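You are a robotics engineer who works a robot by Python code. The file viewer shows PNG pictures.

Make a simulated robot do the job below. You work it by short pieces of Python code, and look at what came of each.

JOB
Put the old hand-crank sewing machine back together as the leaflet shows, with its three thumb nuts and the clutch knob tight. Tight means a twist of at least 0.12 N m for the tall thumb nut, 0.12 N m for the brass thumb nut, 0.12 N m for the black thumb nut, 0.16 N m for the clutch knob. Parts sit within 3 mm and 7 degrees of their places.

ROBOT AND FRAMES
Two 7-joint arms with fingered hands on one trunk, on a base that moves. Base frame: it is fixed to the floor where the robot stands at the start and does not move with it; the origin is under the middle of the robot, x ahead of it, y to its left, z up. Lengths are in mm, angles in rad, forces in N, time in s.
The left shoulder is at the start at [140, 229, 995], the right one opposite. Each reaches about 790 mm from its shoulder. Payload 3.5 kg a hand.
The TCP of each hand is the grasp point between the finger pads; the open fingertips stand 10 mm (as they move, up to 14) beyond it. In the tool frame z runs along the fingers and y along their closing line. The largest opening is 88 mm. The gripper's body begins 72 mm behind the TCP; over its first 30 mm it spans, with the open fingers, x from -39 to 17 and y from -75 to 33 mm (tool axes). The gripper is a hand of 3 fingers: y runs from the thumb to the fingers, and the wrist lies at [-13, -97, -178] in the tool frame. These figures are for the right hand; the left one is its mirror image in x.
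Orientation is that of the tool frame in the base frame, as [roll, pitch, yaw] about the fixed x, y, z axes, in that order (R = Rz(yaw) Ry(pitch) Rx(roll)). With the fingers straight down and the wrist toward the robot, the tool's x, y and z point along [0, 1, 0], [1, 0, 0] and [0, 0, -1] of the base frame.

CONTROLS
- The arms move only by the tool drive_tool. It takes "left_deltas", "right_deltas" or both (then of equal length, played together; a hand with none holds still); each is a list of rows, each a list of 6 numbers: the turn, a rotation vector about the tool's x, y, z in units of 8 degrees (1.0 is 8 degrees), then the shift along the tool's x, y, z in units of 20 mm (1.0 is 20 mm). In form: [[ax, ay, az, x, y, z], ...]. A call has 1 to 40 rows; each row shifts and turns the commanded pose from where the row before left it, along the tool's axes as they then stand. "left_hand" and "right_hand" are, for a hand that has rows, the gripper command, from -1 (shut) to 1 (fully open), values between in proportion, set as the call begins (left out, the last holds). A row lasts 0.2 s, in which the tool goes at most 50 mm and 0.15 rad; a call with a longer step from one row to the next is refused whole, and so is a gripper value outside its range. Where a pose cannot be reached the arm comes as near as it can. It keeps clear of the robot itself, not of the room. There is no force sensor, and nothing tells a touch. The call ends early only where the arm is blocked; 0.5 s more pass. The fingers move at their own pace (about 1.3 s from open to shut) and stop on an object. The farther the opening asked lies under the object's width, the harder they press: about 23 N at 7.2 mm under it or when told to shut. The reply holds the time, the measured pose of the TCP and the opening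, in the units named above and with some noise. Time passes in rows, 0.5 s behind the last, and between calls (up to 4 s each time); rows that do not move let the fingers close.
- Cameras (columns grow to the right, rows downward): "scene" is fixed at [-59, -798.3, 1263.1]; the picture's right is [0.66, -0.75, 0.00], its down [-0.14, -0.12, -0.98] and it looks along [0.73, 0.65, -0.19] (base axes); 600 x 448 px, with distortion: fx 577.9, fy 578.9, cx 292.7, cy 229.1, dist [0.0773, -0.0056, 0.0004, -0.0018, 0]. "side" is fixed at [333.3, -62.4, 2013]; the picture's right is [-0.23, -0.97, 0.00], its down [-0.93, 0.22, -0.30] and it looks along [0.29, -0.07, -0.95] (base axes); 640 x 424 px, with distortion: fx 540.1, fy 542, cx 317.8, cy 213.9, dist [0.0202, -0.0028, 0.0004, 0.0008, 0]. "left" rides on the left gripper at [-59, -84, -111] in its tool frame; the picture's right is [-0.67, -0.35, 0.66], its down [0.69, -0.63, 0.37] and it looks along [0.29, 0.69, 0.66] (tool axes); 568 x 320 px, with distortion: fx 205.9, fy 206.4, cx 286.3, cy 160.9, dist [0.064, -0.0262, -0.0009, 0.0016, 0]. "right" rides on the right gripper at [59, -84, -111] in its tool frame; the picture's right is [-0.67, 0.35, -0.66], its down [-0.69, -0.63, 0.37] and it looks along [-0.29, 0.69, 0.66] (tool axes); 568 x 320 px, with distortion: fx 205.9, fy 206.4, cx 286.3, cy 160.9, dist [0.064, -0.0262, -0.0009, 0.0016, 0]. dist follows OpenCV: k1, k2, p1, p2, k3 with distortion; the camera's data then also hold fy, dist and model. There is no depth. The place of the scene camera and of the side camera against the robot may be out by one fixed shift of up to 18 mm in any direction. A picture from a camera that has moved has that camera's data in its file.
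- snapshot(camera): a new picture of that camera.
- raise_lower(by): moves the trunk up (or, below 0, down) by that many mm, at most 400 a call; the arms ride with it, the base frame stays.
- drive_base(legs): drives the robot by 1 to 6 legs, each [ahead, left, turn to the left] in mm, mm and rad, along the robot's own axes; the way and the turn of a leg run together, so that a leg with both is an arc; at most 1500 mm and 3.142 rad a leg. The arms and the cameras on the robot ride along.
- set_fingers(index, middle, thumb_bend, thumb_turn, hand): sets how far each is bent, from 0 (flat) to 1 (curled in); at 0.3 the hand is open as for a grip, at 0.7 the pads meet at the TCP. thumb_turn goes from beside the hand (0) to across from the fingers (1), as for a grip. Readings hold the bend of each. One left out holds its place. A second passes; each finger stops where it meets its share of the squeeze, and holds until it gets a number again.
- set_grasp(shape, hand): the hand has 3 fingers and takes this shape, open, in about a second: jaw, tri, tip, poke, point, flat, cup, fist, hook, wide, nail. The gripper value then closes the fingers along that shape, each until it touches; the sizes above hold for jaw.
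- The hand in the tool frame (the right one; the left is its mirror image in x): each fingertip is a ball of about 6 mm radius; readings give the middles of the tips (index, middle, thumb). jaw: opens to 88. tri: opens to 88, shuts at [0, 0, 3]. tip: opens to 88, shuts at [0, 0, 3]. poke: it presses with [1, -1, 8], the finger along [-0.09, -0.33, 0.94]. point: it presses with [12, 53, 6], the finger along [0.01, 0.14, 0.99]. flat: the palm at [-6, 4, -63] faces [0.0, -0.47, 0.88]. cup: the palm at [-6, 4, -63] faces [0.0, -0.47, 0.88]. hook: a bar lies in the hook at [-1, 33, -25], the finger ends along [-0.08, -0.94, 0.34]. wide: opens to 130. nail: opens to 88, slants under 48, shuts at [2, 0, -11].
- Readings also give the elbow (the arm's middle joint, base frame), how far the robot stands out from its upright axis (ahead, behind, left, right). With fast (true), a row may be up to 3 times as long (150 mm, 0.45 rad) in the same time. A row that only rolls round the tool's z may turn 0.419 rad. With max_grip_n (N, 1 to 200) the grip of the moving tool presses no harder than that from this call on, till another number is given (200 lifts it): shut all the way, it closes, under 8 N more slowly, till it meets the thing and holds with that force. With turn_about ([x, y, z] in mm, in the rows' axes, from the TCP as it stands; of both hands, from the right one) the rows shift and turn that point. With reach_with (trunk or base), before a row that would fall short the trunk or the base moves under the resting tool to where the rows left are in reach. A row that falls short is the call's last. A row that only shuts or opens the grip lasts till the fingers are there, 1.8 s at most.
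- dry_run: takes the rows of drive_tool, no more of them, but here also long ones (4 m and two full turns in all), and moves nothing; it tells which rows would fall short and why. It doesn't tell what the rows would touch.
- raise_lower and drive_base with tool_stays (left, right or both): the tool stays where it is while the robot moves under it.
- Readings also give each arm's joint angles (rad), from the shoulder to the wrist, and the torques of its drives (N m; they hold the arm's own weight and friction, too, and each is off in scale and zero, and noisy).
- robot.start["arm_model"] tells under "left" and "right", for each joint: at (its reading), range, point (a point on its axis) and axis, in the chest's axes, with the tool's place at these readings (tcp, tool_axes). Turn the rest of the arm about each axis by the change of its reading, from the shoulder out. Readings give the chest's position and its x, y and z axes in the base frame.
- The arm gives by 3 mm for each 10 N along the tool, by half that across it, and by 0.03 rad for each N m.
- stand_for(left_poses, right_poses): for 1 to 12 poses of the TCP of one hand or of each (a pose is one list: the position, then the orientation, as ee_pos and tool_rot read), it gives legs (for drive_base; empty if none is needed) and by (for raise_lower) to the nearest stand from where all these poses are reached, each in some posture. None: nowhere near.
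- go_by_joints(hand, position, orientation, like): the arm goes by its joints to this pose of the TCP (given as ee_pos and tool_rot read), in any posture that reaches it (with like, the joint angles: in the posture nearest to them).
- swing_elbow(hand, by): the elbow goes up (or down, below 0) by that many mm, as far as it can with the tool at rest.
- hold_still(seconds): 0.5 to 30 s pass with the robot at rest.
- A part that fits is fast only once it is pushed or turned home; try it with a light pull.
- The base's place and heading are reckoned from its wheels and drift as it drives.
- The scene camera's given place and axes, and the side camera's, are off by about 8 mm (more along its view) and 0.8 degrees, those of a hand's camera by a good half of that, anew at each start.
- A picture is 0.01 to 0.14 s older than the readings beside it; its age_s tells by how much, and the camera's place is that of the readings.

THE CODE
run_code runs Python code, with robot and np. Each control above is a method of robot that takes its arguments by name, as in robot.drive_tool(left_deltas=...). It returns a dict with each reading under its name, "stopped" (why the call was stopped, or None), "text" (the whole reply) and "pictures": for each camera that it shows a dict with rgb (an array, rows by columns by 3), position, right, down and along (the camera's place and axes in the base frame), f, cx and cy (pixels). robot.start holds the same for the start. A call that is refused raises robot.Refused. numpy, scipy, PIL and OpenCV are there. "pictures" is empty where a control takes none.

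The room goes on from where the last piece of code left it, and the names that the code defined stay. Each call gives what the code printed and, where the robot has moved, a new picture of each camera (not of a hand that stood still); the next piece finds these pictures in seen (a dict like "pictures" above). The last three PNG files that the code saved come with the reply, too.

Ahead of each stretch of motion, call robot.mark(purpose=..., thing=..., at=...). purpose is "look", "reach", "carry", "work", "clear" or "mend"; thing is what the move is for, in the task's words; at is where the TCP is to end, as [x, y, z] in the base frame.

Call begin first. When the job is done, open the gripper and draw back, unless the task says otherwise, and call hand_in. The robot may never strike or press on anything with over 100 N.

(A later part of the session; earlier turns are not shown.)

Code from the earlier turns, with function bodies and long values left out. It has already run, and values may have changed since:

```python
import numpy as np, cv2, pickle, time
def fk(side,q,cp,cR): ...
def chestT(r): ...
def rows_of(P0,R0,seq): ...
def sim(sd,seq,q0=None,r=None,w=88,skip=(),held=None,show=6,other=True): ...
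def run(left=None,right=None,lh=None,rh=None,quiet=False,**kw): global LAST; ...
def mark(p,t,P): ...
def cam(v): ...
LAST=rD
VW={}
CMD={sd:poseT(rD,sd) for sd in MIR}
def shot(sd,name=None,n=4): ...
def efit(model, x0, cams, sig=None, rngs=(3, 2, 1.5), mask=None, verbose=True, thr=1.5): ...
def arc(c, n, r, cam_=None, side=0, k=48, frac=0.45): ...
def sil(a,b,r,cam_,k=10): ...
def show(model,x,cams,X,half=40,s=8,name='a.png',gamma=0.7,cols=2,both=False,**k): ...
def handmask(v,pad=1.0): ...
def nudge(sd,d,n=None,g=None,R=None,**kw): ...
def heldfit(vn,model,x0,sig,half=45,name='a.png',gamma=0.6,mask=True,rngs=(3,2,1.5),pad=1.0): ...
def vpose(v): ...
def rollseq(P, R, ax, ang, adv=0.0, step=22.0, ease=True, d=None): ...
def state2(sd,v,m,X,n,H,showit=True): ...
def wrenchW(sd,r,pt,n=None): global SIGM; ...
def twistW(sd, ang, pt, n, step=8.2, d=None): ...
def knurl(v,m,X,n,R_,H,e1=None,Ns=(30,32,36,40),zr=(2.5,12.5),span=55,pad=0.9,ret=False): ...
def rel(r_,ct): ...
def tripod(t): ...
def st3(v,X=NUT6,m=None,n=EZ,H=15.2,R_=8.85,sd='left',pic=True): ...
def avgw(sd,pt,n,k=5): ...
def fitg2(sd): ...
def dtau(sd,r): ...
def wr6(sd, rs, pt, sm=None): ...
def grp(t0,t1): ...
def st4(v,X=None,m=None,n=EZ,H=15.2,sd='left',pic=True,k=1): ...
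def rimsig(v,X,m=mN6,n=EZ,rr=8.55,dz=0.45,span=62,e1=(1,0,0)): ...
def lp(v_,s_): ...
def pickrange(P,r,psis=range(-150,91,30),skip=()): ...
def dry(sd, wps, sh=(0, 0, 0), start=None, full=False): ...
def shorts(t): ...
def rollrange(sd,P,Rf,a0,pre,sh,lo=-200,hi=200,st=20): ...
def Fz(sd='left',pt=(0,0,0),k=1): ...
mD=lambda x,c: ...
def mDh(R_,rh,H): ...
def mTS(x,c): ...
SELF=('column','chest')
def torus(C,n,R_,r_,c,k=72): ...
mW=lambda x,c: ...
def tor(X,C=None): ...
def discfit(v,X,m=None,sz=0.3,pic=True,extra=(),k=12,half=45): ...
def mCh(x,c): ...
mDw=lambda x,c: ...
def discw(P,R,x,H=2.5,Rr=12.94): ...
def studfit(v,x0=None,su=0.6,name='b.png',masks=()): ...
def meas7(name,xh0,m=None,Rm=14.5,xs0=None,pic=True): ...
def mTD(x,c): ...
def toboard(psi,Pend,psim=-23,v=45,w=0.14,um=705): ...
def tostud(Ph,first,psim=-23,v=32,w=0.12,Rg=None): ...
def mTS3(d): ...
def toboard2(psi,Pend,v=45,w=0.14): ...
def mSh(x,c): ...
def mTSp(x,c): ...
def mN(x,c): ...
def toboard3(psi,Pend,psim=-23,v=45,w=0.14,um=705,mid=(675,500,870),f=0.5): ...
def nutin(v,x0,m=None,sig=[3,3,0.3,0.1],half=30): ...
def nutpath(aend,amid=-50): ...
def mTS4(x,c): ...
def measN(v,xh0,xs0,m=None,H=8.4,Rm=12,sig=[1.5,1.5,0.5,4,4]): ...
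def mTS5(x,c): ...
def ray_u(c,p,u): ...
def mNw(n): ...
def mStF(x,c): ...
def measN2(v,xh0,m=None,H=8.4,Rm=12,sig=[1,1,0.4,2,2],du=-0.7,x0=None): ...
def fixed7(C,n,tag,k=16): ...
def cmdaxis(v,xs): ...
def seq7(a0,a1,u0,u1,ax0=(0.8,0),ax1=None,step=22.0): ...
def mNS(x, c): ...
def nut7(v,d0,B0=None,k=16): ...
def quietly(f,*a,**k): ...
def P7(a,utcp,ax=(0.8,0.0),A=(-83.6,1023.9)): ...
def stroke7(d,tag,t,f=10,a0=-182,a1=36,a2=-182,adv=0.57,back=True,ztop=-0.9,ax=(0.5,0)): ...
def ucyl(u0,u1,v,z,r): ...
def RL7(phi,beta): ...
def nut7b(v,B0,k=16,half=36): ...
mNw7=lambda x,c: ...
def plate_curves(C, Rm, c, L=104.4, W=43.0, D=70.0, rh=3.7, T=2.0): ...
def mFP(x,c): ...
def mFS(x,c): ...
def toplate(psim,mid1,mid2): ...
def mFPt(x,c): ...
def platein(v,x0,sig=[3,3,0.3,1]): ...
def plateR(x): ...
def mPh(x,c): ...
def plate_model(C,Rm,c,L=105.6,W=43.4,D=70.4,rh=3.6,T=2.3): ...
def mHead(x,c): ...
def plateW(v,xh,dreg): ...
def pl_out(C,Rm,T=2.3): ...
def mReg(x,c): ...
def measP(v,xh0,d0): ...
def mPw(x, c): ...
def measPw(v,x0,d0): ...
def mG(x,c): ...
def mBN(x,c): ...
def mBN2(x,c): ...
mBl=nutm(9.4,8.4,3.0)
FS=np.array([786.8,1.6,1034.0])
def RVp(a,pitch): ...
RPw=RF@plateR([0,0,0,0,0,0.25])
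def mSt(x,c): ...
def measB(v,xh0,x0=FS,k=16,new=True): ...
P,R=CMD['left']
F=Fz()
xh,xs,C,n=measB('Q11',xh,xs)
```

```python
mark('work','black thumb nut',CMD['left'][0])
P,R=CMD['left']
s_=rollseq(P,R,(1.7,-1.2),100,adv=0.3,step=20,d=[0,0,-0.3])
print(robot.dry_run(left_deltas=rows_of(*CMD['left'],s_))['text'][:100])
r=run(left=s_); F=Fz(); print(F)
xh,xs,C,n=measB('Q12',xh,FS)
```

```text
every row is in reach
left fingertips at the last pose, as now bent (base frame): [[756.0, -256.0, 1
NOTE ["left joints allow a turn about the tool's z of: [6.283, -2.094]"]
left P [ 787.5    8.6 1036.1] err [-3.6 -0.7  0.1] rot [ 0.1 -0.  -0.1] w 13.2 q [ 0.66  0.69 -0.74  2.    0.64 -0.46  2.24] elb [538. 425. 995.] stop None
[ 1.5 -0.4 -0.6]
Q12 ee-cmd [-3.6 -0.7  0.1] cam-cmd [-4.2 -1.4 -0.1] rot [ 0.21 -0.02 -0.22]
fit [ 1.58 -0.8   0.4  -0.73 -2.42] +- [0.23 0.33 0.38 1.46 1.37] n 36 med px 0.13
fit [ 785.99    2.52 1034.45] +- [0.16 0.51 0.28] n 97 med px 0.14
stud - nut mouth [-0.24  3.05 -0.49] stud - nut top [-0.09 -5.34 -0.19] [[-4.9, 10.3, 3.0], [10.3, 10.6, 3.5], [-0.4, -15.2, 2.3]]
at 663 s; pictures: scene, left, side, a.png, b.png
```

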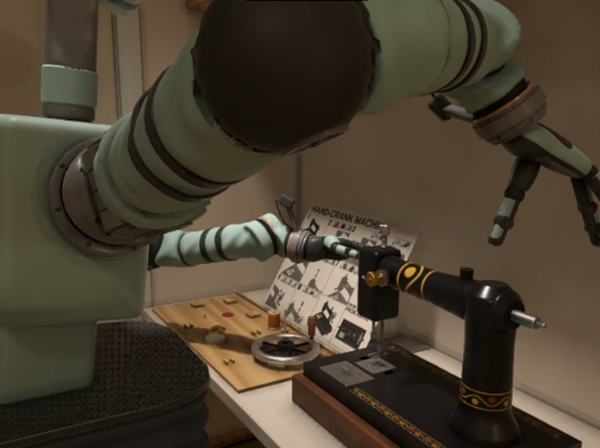

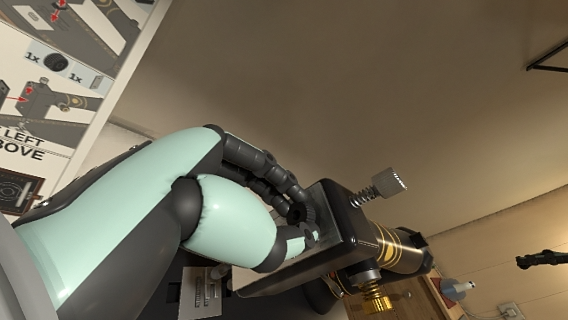

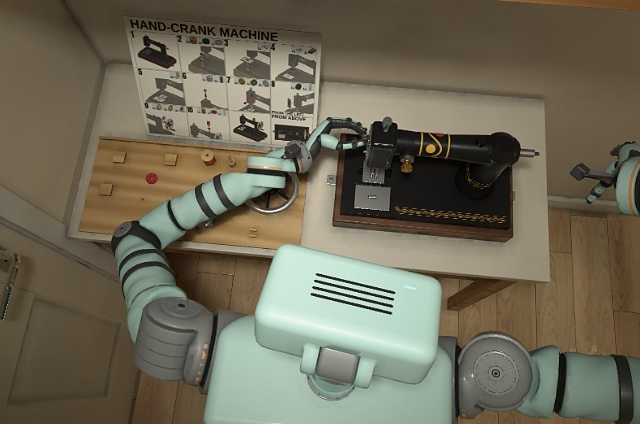

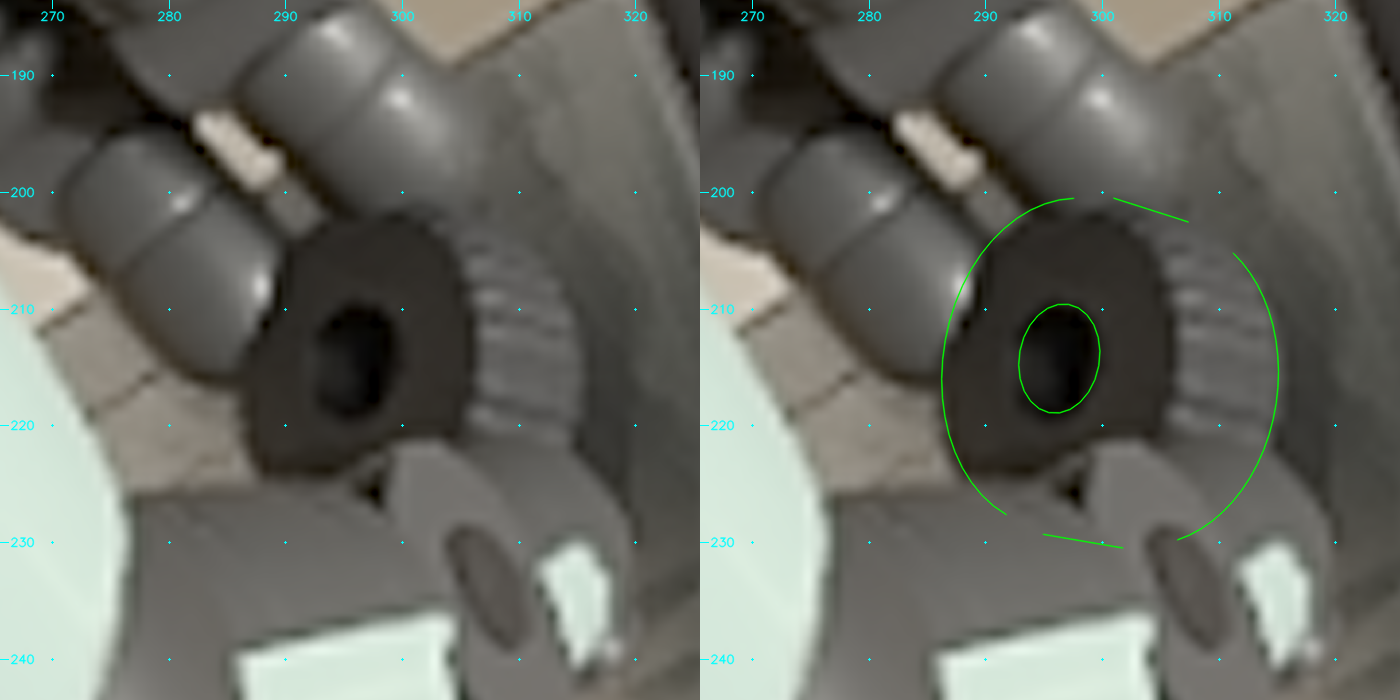

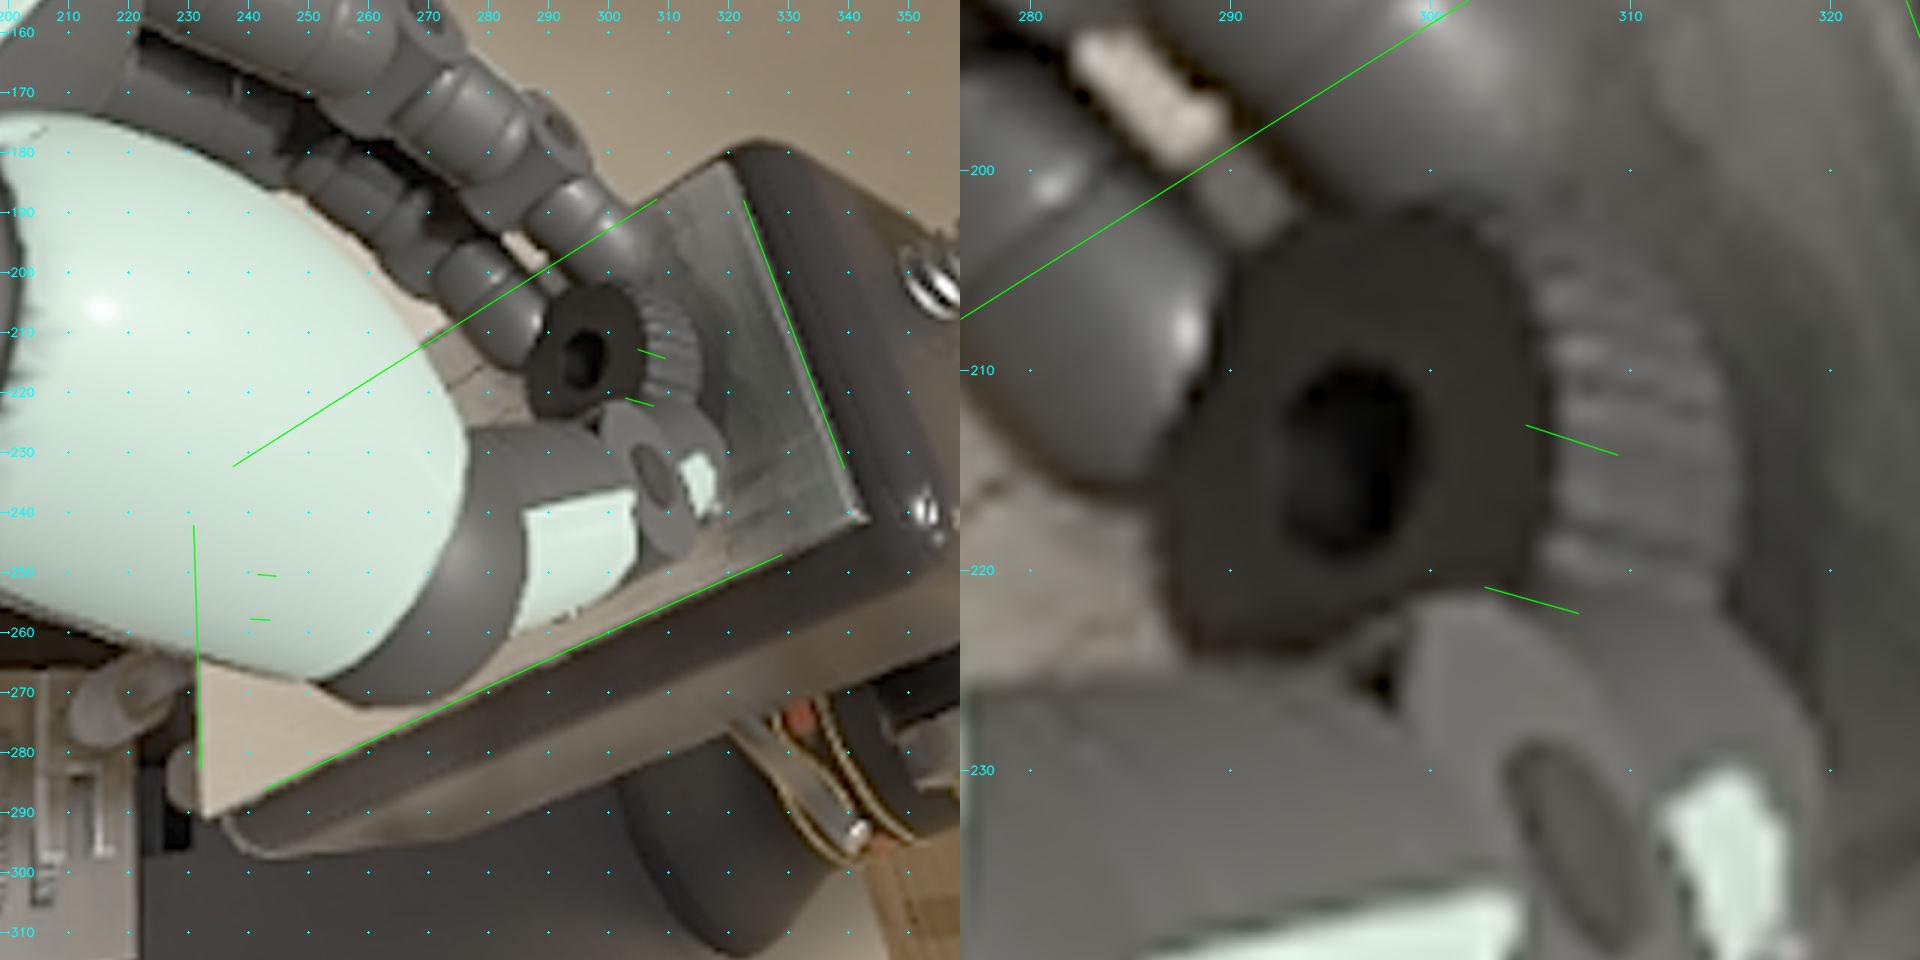

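```python
r=nudge('left',[0.3,-3.5,0],n=2); F=Fz(); print(F)
xh,xs,C,n=measB('Q13',xh,xs)
```

```text
NOTE ["left joints allow a turn about the tool's z of: [6.283, -2.094]"]
left P [ 788.5    6.3 1034.9] err [-2.9  0.5 -1.1] rot [ 0.2 -0.  -0.1] w 13.4 q [ 0.66  0.68 -0.74  1.99  0.64 -0.48  2.24] elb [537. 424. 995.] stop None
[ 0.3  3.8 -1.2]
Q13 ee-cmd [-2.9  0.5 -1.1] cam-cmd [-2.3  0.9 -1.7] rot [ 0.19  0.04 -0.07]
fit [ 1.79 -0.3   0.3  -0.81 -2.03] +- [0.24 0.35 0.38 1.47 1.4 ] n 37 med px 0.24
fit [ 787.25    3.13 1033.23] +- [0.14 0.39 0.26] n 98 med px 0.18
stud - nut mouth [-1.03  5.37  0.08] stud - nut top [-0.87 -3.03  0.32] [[-5.1, 10.5, 2.6], [10.3, 10.6, 3.5], [-0.4, -13.9, 2.6]]
at 664 s; pictures: scene, side, a.png, b.png
```

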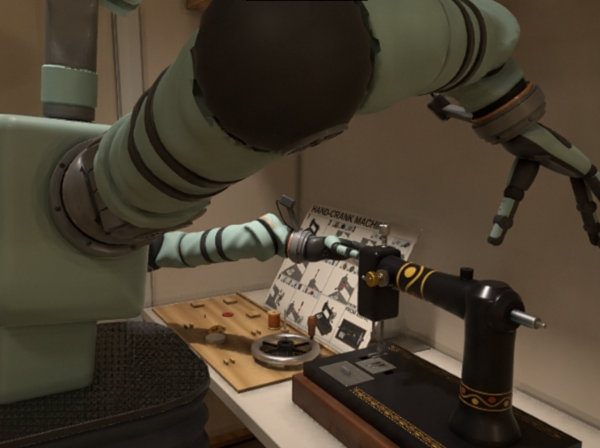

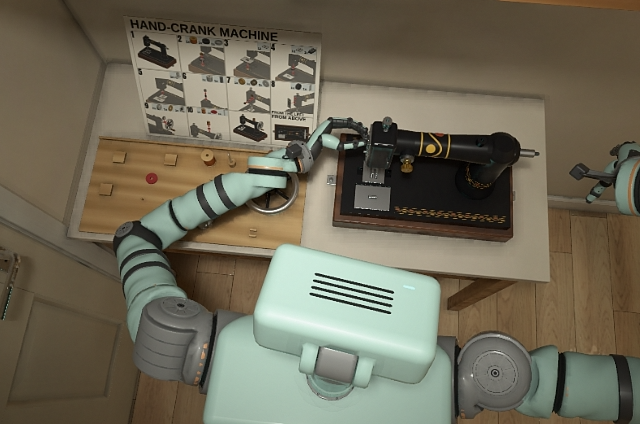

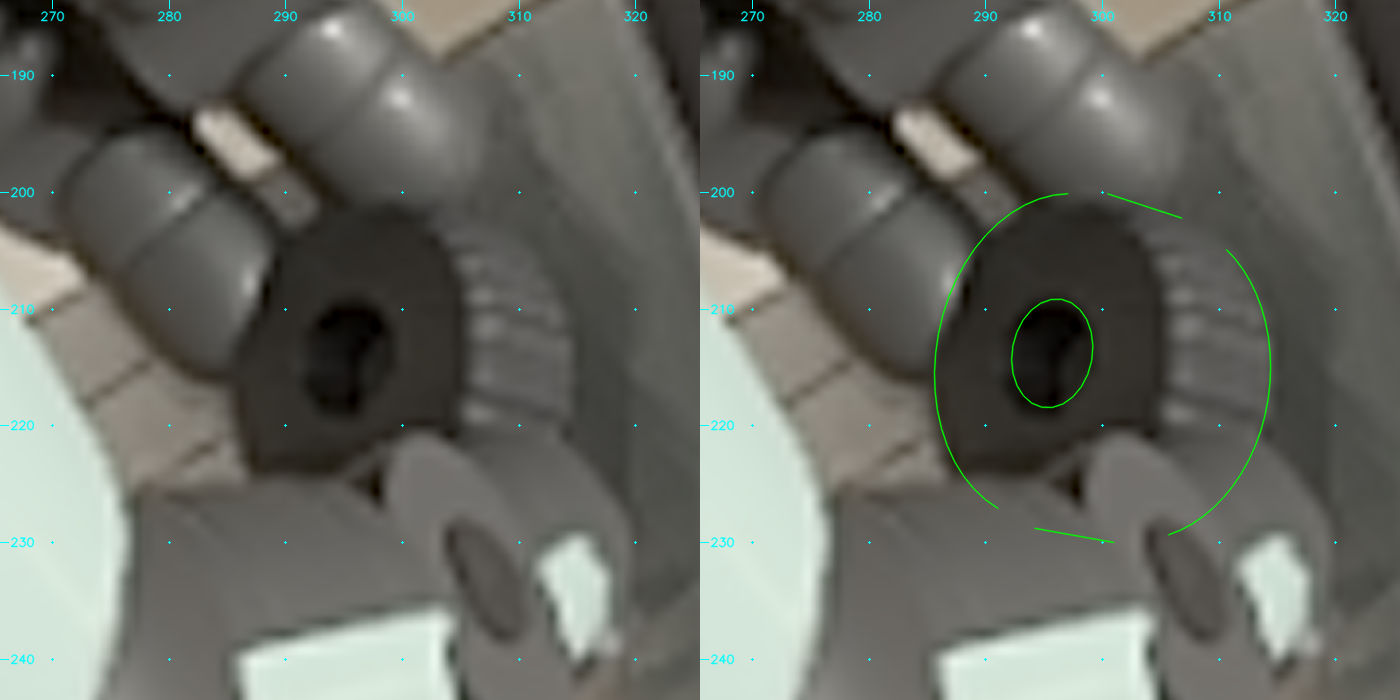

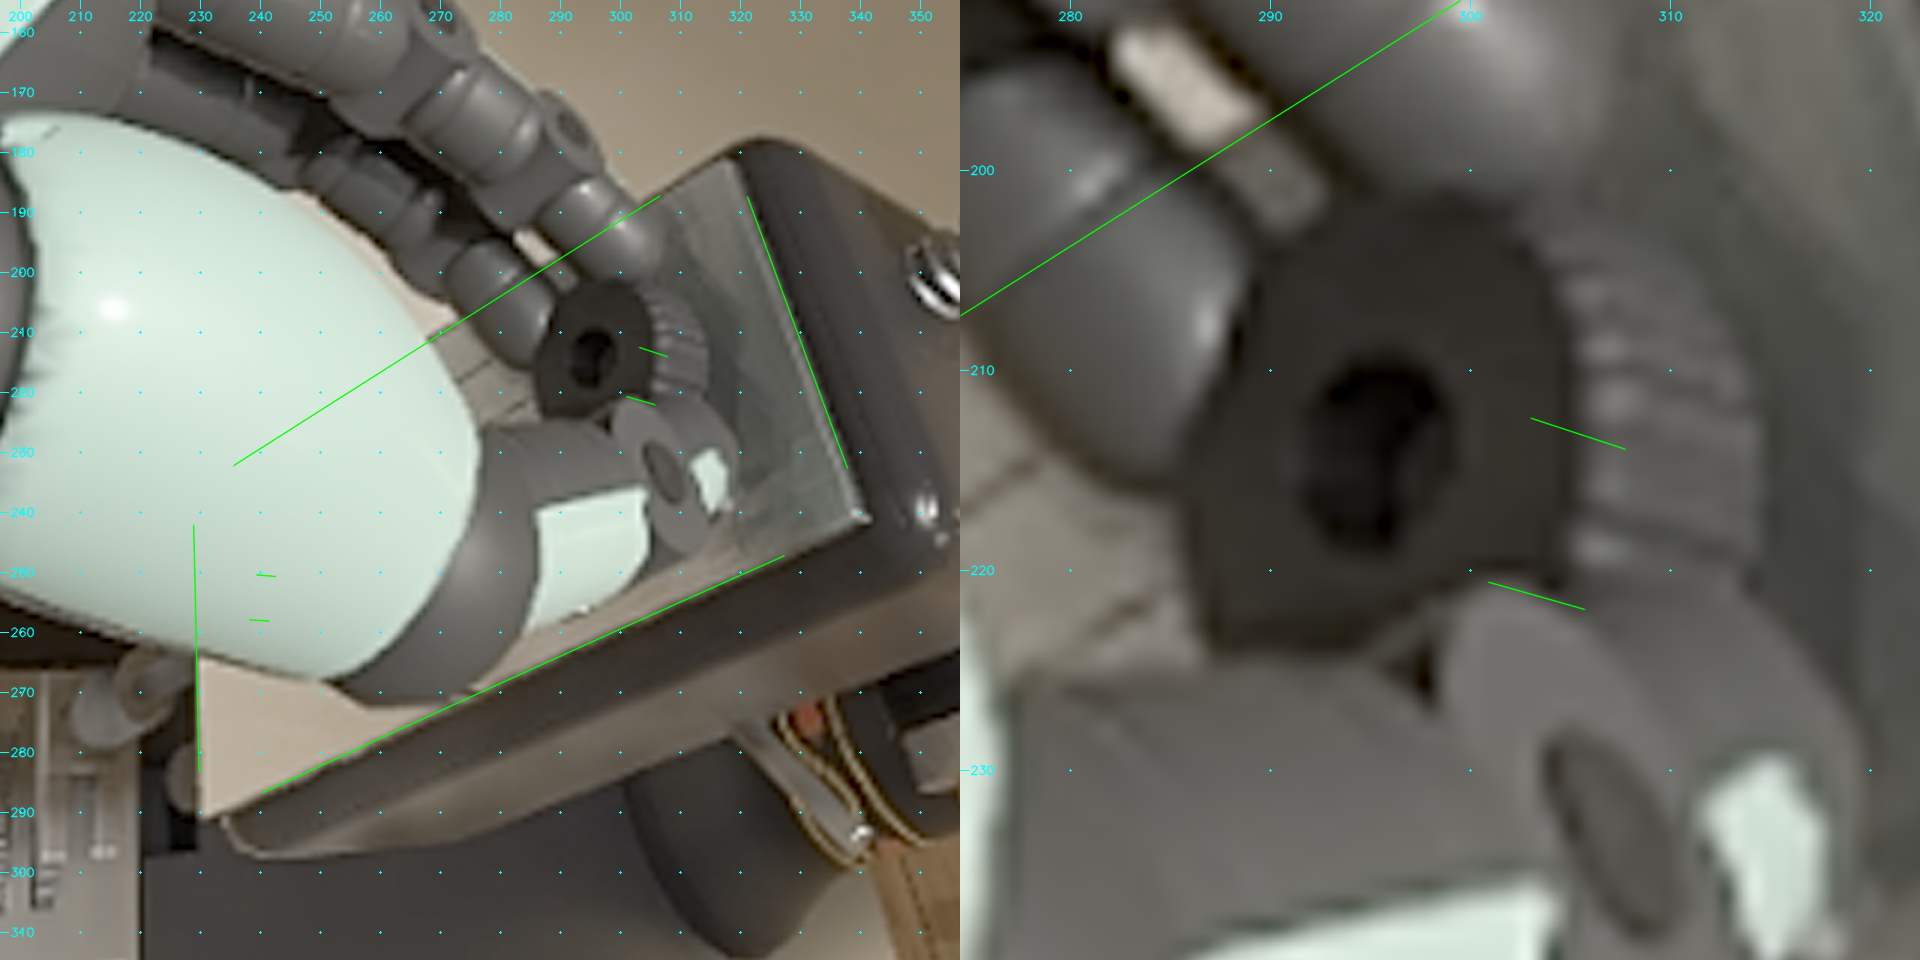

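```python
P,R=CMD['left']
s_=rollseq(P,R,(1.7,-0.9),560,adv=1.5,step=20)
q,wo,Q=sim('left',s_,w=14,skip=tuple(SELF)+('fstud',),show=10)
cp,cR=chestT(LAST)
for i in range(0,len(s_),2): print(round(78+560*(i+1)/len(s_)),Q[i].round(2),fk('left',Q[i],cp,cR)[2][3].round(),np.abs(Q[i]-Q[max(i-1,0)]).max().round(2))
print(robot.dry_run(left_deltas=rows_of(*CMD['left'],s_))['text'][:700])
```

```text
left 29 rows ikerr 0.2 q [ 1.31  0.58 -1.24  1.01 -2.82 -1.81 -2.87] elbow [ 651.  340. 1118.] | tips/fplate 3@28, tips/head 6@28, fingers/fplate 7@28, fingers/head 10@28, wrist/whandle 22@23, tips/topstud 26@24, tips/marm 29@22, fore/whandle 30@23, fingers/topstud 30@23, fingers/marm 35@28
97 [ 0.63  0.64 -0.74  1.92  0.47 -0.29  2.08] [530. 415. 979.] 0.0
136 [ 0.57  0.5  -0.67  1.67 -0.06  0.39  1.59] [517. 383. 950.] 0.35
175 [ 0.67  0.38 -0.6   1.32 -0.46  1.11  0.99] [544. 342. 955.] 0.36
213 [ 0.88  0.34 -0.63  0.99 -0.82  1.74  0.27] [594. 314. 997.] 0.37
252 [ 1.07  0.38 -0.73  0.87 -1.15  2.04 -0.42] [ 627.  308. 1044.] 0.32
290 [ 1.12  0.49 -0.76  1.08 -1.37  1.9  -0.79] [ 634.  336. 1068.] 0.14
329 [ 1.07  0.62 -0.74  1.44 -1.59  1.56 -0.93] [ 623.  375. 1072.] 0.18
368 [ 0.98  0.72 -0.74  1.77 -1.9   1.17 -0.99] [ 602.  409. 1061.] 0.2
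406 [ 0.83  0.75 -0.78  1.96 -2.38  0.78 -1.02] [ 572.  427. 1034.] 0.26
445 [ 0.54  0.52 -0.58  1.93 -2.51  0.44 -1.67] [511. 390. 950.] 0.6
484 [ 0.67  0.62 -0.85  1.7  -2.39 -0.41 -1.81] [539. 405. 980.] 0.42
522 [ 0.8   0.54 -0.9   1.35 -2.56 -1.08 -1.81] [571. 373. 992.] 0.33
561 [ 0.95  0.43 -0.85  1.01 -2.67 -1.67 -1.93] [ 604.  330. 1015.] 0.28
599 [ 1.1   0.41 -0.86  0.87 -2.81 -2.   -2.24] [ 631.  314. 1053.] 0.2
638 [ 1.31  0.58 -1.24  1.01 -2.82 -1.81 -2.87] [ 651.  340. 1118.] 0.26
every row is in reach
left fingertips at the last pose, as now bent (base frame): [[732.0, -254.0, 1027.0], [730.0, -253.0, 1041.0], [755.0, -261.0, 1035.0]]
at 664 s; pictures: scene, side
```

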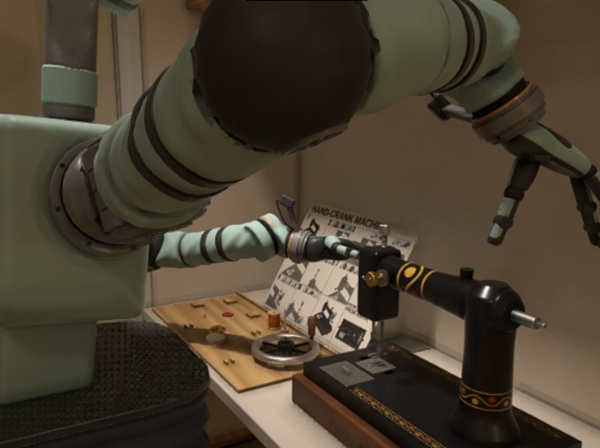

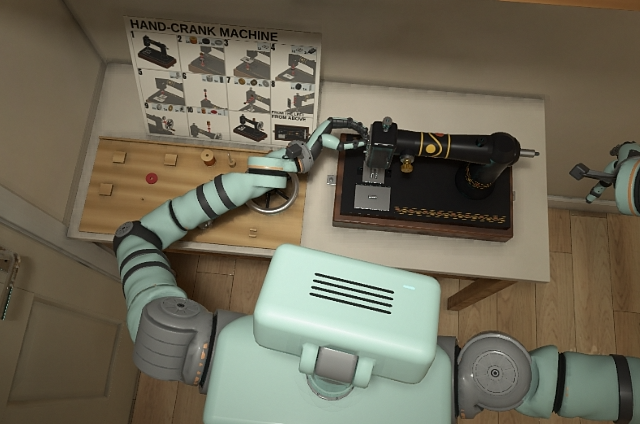

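```python
P,R=CMD['left']
s_=rollseq(P,R,(1.7,-0.9),260,adv=0.5,step=18,d=[-0.6,0,0.3])
r=run(left=s_); F=Fz(); print(F)
xh,xs,C,n=measB('Q14',xh,FS+[-1,0,0])
```

```text
NOTE ["left joints allow a turn about the tool's z of: [5.236, -6.283]"]
left P [ 787.6    4.7 1034. ] err [-3.2 -0.6  0.6] rot [ 0.2  0.  -0.3] w 13.7 q [ 1.07  0.69 -0.78  1.57 -1.61  1.42 -0.93] elb [ 621.  390. 1082.] stop None
[ 1.8  0.4 -2.5]
Q14 ee-cmd [-3.2 -0.6  0.6] cam-cmd [-2.4 -2.1 -0. ] rot [ 0.27  0.03 -0.23]
fit [ 1.14  0.    0.26 -1.07 -2.37] +- [0.25 0.36 0.38 1.45 1.4 ] n 40 med px 0.25
fit [ 785.32    1.04 1033.69] +- [0.19 0.3  0.23] n 121 med px 0.13
stud - nut mouth [-1.82  5.77 -0.09] stud - nut top [-1.59 -2.62 -0.4 ] [[-6.0, 11.3, 3.7], [9.9, 9.8, 2.5], [-1.0, -14.0, 2.0]]
at 667 s; pictures: scene, left, side, a.png, b.png
```

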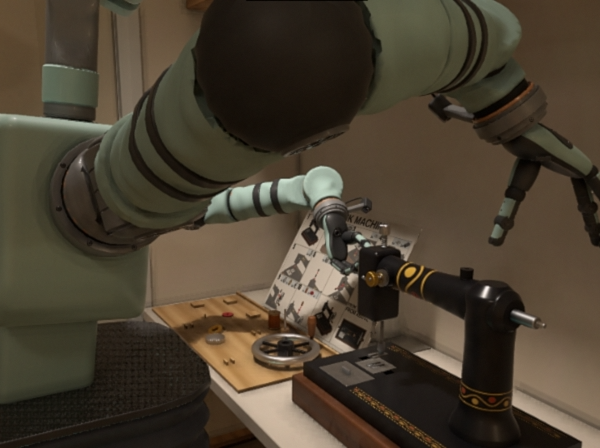

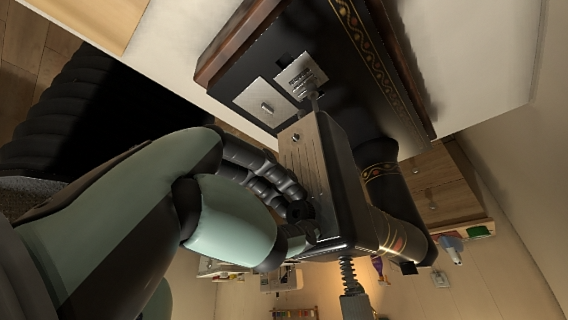

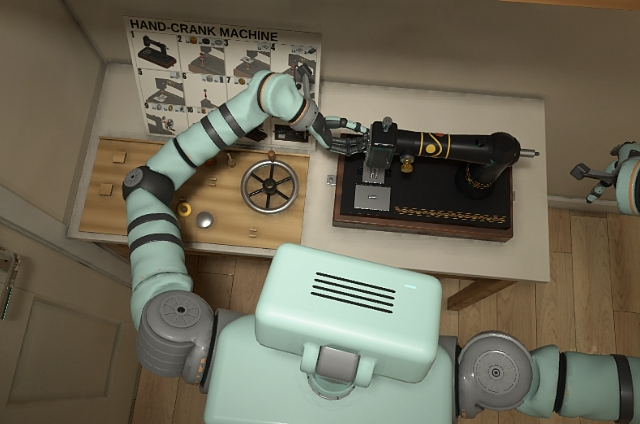

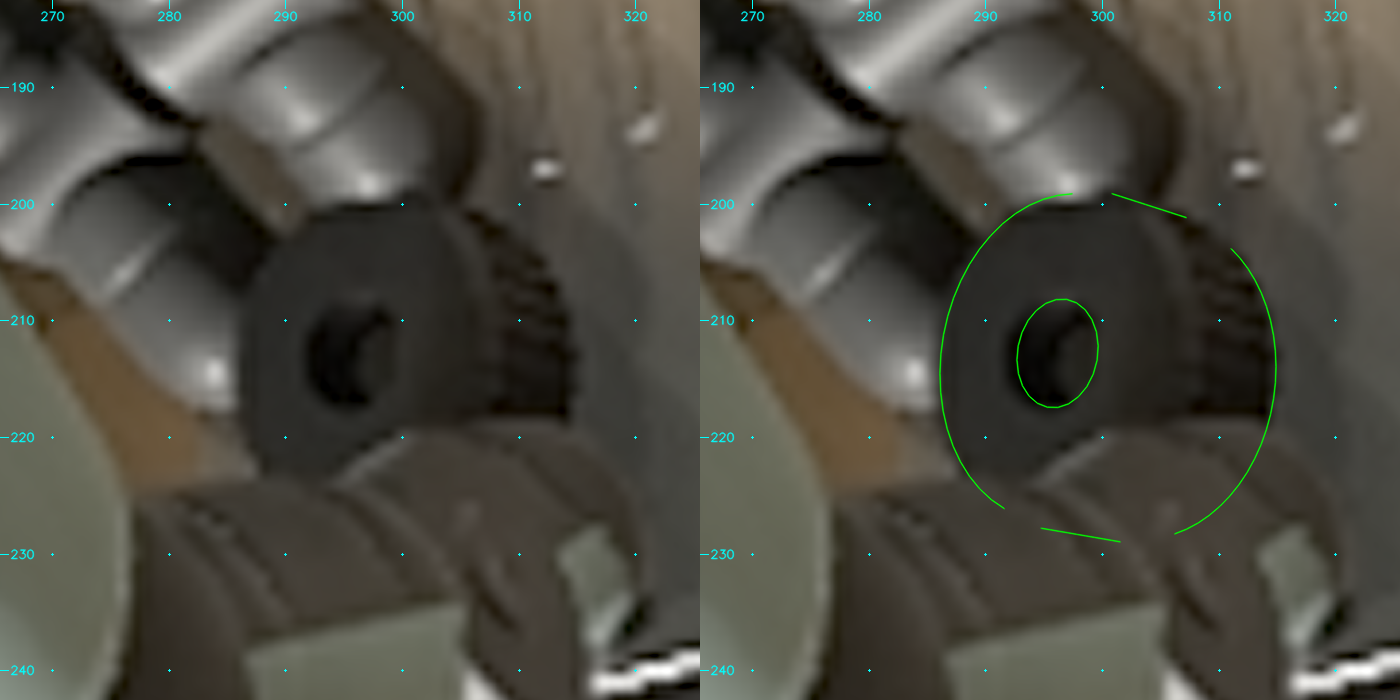

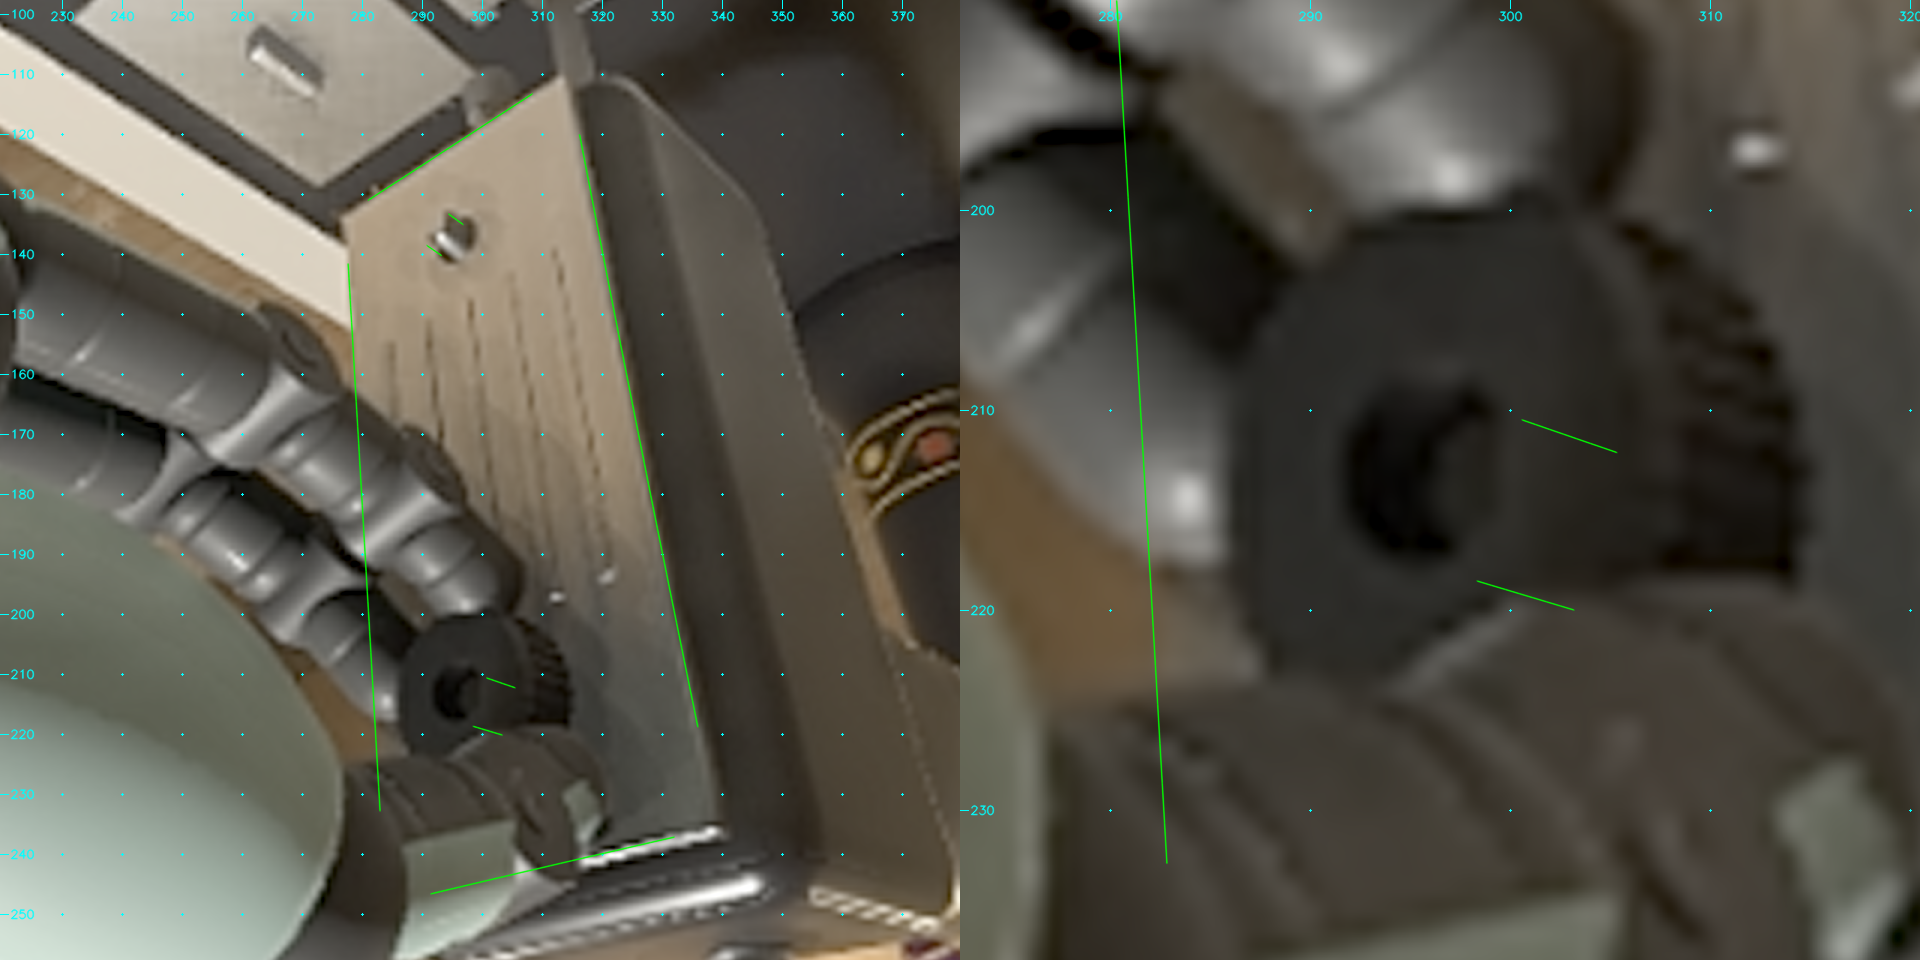

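```python
def mBS(x,c):
    # x: stud tip, height of the nut's top over the plate
    T=np.array(x[:3]); C=T+[0.26,-9.45,-36.04]; pm=plate_model(C,RPw,c,T=2.3); n=np.array([0,1.,0])
    a=T+[0,x[3]-9.45,0]; b=a-n*8.4; out=[pm[0],pm[1],pm[4],pm[5]]
    m=c.get('nutmask')
    return out+[arc(a,n,3.0,c,-1,20,frac=0.7),arc(a,n,9.0,c,-1),arc(b,n,9.1,c,1,frac=0.35)]+sil(a,b,9.4,c,10)
def nut8(v,g0,x0=None,k=16,new=True):
    if new: shot('left',v,k)
    c=cam(v); c['mask']=handmask(v,0.9)
    x=efit(mBS,[*(FS+[-1.2,0,-0.2] if x0 is None else x0),g0],[c],[1.2,0.8,1.2,1.5],(2.5,2,1.5),thr=0.8)
    P,R=vpose(v); top_=x[:3]+[0,x[3]-9.45,0]; t=R.T@(top_-P); Pc,Rc=VW[v]['cmd']['left']
    print('gap %.2f'%(x[3]-8.4),'nut top in tool',t.round(2),'cmd that centres the TCP on the nut top',(Pc+Rc@t).round(2),LAST['left_fingertips'])
    show(mBS,x,[c],top_,36,12,'a.png',0.5,both=True); return x,t
x8,t8=nut8('Q14',12,new=False)
x8,t8=nut8('Q13',12.5,FS,new=False)
```

```text
fit [ 785.29    0.96 1033.6     9.74] +- [0.19 0.29 0.2  0.45] n 150 med px 0.14
gap 1.34 nut top in tool [2.45 1.06 2.67] cmd that centres the TCP on the nut top [ 788.11    2.63 1033.32] [[-6.0, 11.3, 3.7], [9.9, 9.8, 2.5], [-1.0, -14.0, 2.0]]
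fit [ 787.33    3.03 1033.22   13.23] +- [0.14 0.36 0.24 0.35] n 132 med px 0.18
gap 4.83 nut top in tool [ 1.66 -1.13 -0.35] cmd that centres the TCP on the nut top [ 789.92    6.15 1034.64] [[-6.0, 11.3, 3.7], [9.9, 9.8, 2.5], [-1.0, -14.0, 2.0]]
at 667 s; pictures: a.png
```

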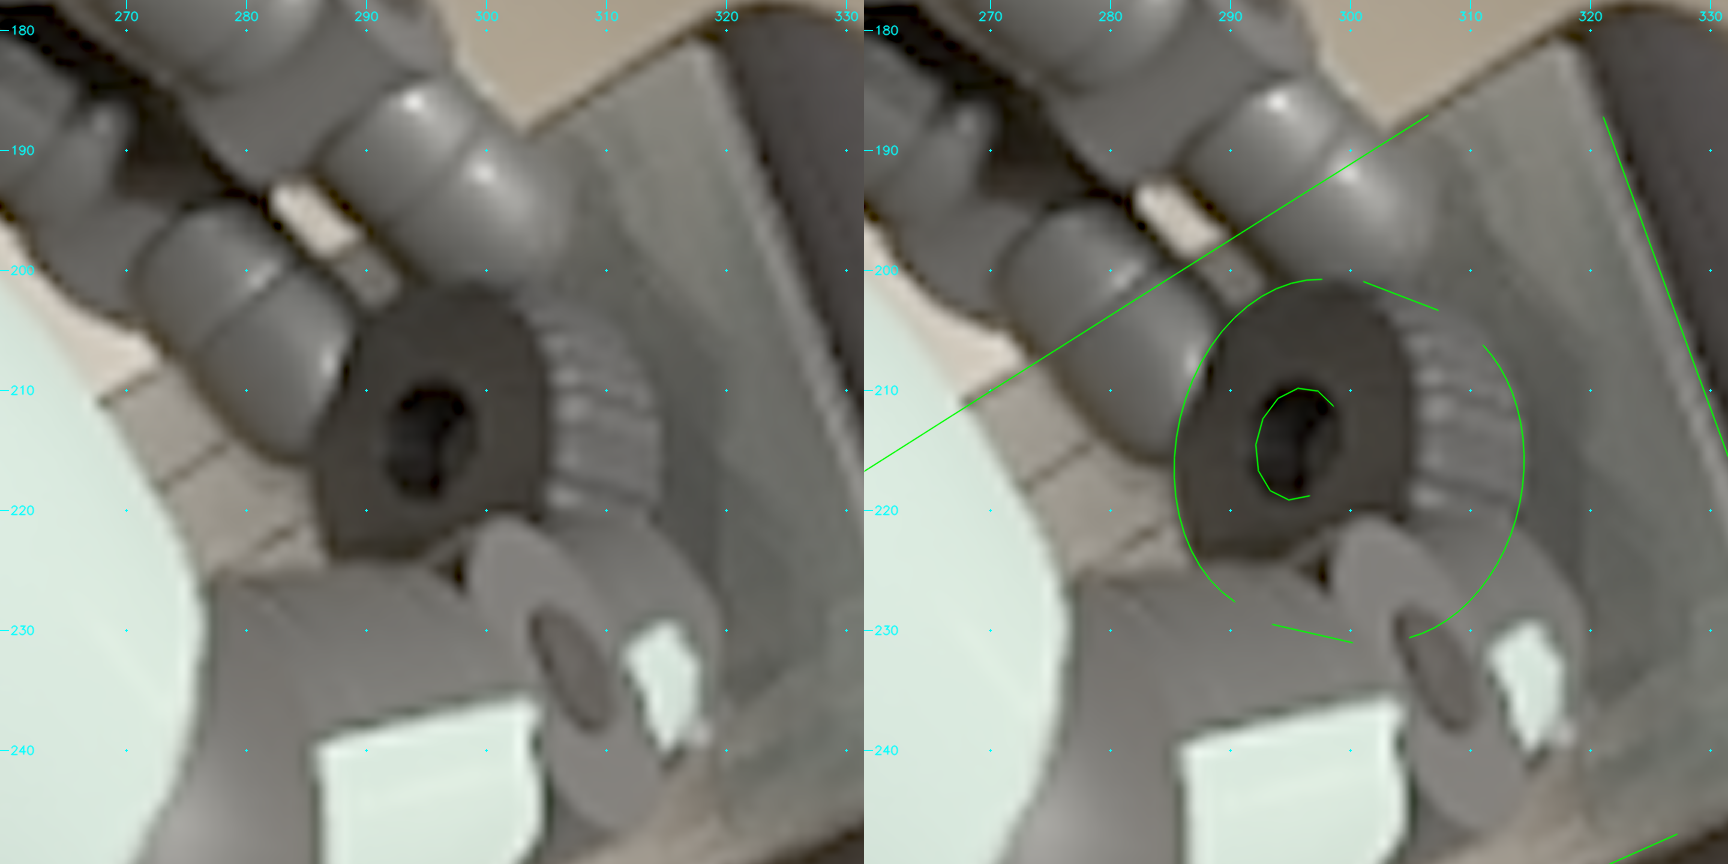

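```python
P,R=CMD['left']
s_=rollseq(P,R,(1.5,-0.5),288,adv=0.8,step=17,d=[0,0,-0.4])
q,wo,Q=sim('left',s_,w=14,skip=tuple(SELF)+('fstud',),show=6); print(robot.dry_run(left_deltas=rows_of(*CMD['left'],s_))['text'][:30])
r=run(left=s_); F=Fz(); print(F)
shot('left','Q15',16); xh=heldfit('Q15',mBl,xh,[1,1,0.4,1.5,1.5],half=30); print(LAST['left_fingertips'])
```

```text
left 18 rows ikerr 0.1 q [ 1.21  0.51 -1.05  0.93 -2.83 -1.94 -2.59] elbow [ 643.  327. 1087.] | tips/fplate 3@17, tips/head 6@17, fingers/fplate 7@17, fingers/head 11@17, wrist/whandle 21@11, tips/topstud 26@14
every row is in reach
left fin
NOTE ["left joints allow a turn about the tool's z of: [0.175, -2.793]"]
left P [ 785.3    3.3 1032.7] err [-3.6 -1.2  0.2] rot [ 0.3 -0.1 -0.3] w 14.9 q [ 1.25  0.56 -1.17  1.   -2.77 -1.86 -2.67] elb [ 647.  340. 1102.] stop None
[-0.5  0.8  0.4]
Q15 ee-cmd [-3.6 -1.2  0.2] cam-cmd [-2.5 -1.3 -1.2] rot [ 0.46  0.09 -0.22]
fit [ 1.8  -0.5   0.22 -1.13 -2.13] +- [0.24 0.36 0.38 1.45 1.4 ] n 39 med px 0.25
[[-4.7, 11.6, 2.3], [8.0, 9.2, 3.3], [0.3, -15.3, 2.1]]
at 672 s; pictures: scene, left, side, a.png
```

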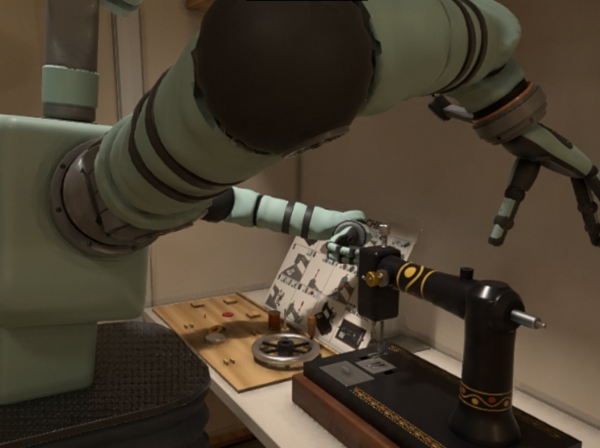

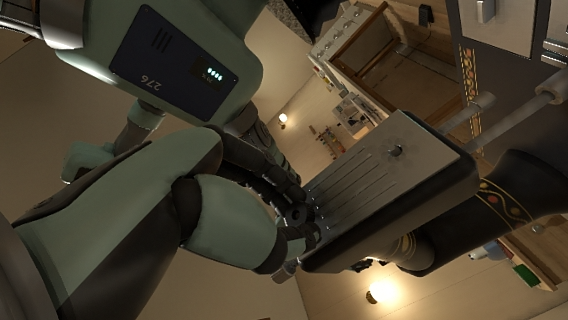

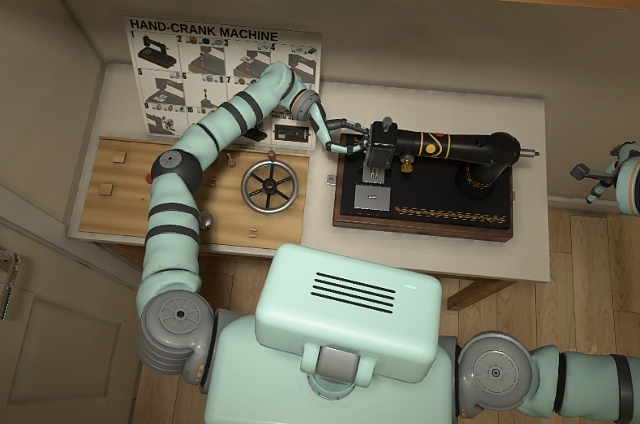

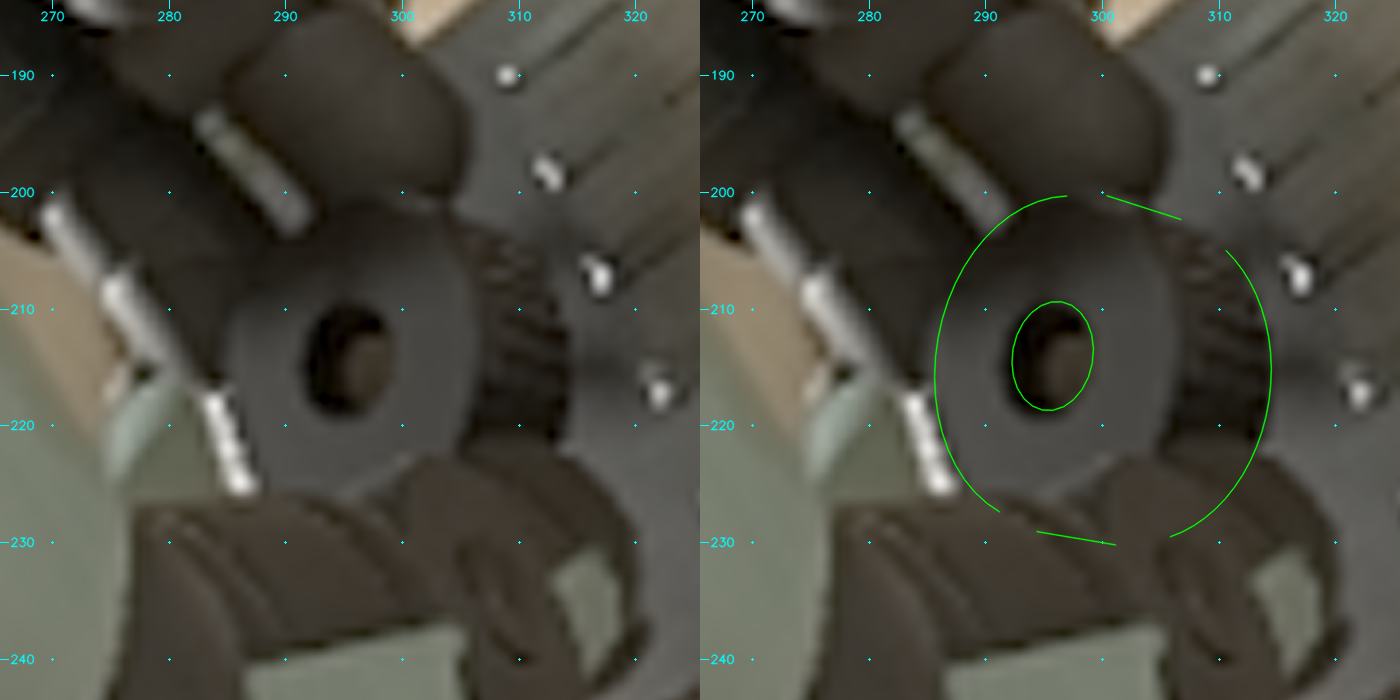

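```python
P,R=CMD['left']
for st in (22,15):
  for ang in (-200,-300,-420,-580):
    s_=rollseq(P,R,(1.5,-0.5),ang,adv=0,step=st)[:40]
    print(st,ang,len(s_),robot.dry_run(left_deltas=rows_of(*CMD['left'],s_))['text'].split('\n')[0][:300])
s_=rollseq(P,R,(1.5,-0.5),-640,adv=0,step=20)
q,wo,Q=sim('left',s_,w=31,skip=tuple(SELF)+('fstud',),show=6)
for i in range(0,len(s_),2): print(round(626-640*(i+1)/len(s_)),Q[i].round(2),fk('left',Q[i],cp,cR)[2][3].round(),np.abs(Q[i]-Q[max(i-1,0)]).max().round(2))
```

```text
22 -200 10 every row is in reach
22 -300 15 every row is in reach
22 -420 20 every row is in reach
22 -580 28 every row is in reach
15 -200 15 every row is in reach
15 -300 21 every row is in reach
15 -420 29 every row is in reach
15 -580 40 every row is in reach
left 33 rows ikerr 125.0 q [-1.12  2.54  1.18  1.97  2.83 -0.5   2.35] elbow [ 538.  453. 1317.] | tips/fplate 3@6, tips/head 6@0, fingers/fplate 8@14, fingers/head 11@0, wrist/whandle 20@22, tips/topstud 26@21
607 [ 1.23  0.5  -1.17  0.89 -2.61 -1.96 -2.5 ] [ 645.  325. 1089.] 0.0
568 [ 1.11  0.5  -1.19  0.96 -2.35 -1.79 -2.13] [ 628.  335. 1056.] 0.15
529 [ 0.99  0.61 -1.21  1.28 -2.19 -1.31 -2.01] [ 604.  377. 1037.] 0.26
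490 [ 0.88  0.73 -1.17  1.64 -1.91 -0.75 -2.05] [ 578.  417. 1032.] 0.29
451 [ 0.97  0.87 -1.22  1.92 -0.9  -0.45 -2.53] [ 584.  443. 1070.] 0.75
413 [ 1.37  0.99 -1.52  2.    0.05 -0.36 -2.59] [ 616.  441. 1174.] 0.39
374 [ 1.94  0.88 -2.11  1.83  0.56  0.24 -2.45] [ 633.  375. 1301.] 0.38
335 [ 2.11  0.59 -2.49  1.51  0.43  1.1  -2.06] [ 643.  289. 1328.] 0.41
296 [ 1.92  0.48 -2.47  1.15  0.18  1.78 -1.69] [ 664.  272. 1264.] 0.34
258 [ 1.72  0.38 -2.44  0.89  0.12  2.31 -1.38] [ 670.  261. 1195.] 0.23
219 [ 1.65  0.33 -2.52  0.94  0.37  2.54 -1.02] [ 668.  255. 1169.] 0.19
180 [ 1.69  0.37 -2.53  1.25  0.82  2.39 -0.48] [ 670.  263. 1183.] 0.28
141 [ 1.79  0.44 -2.53  1.61  1.31  2.08  0.12] [ 669.  272. 1221.] 0.3
102 [ 1.96  0.52 -2.53  1.89  1.77  1.63  0.79] [ 660.  281. 1278.] 0.35
64 [ 2.13  0.61 -2.52  1.98  2.    0.99  1.64] [ 640.  294. 1334.] 0.45
25 [ 2.21  0.63 -2.54  1.86  1.43  0.62  2.97] [ 628.  293. 1357.] 0.75
-14 [-1.12  2.54  1.18  1.97  2.83 -0.5   2.35] [ 537.  455. 1316.] 3.72
at 672 s; pictures: scene, side
```

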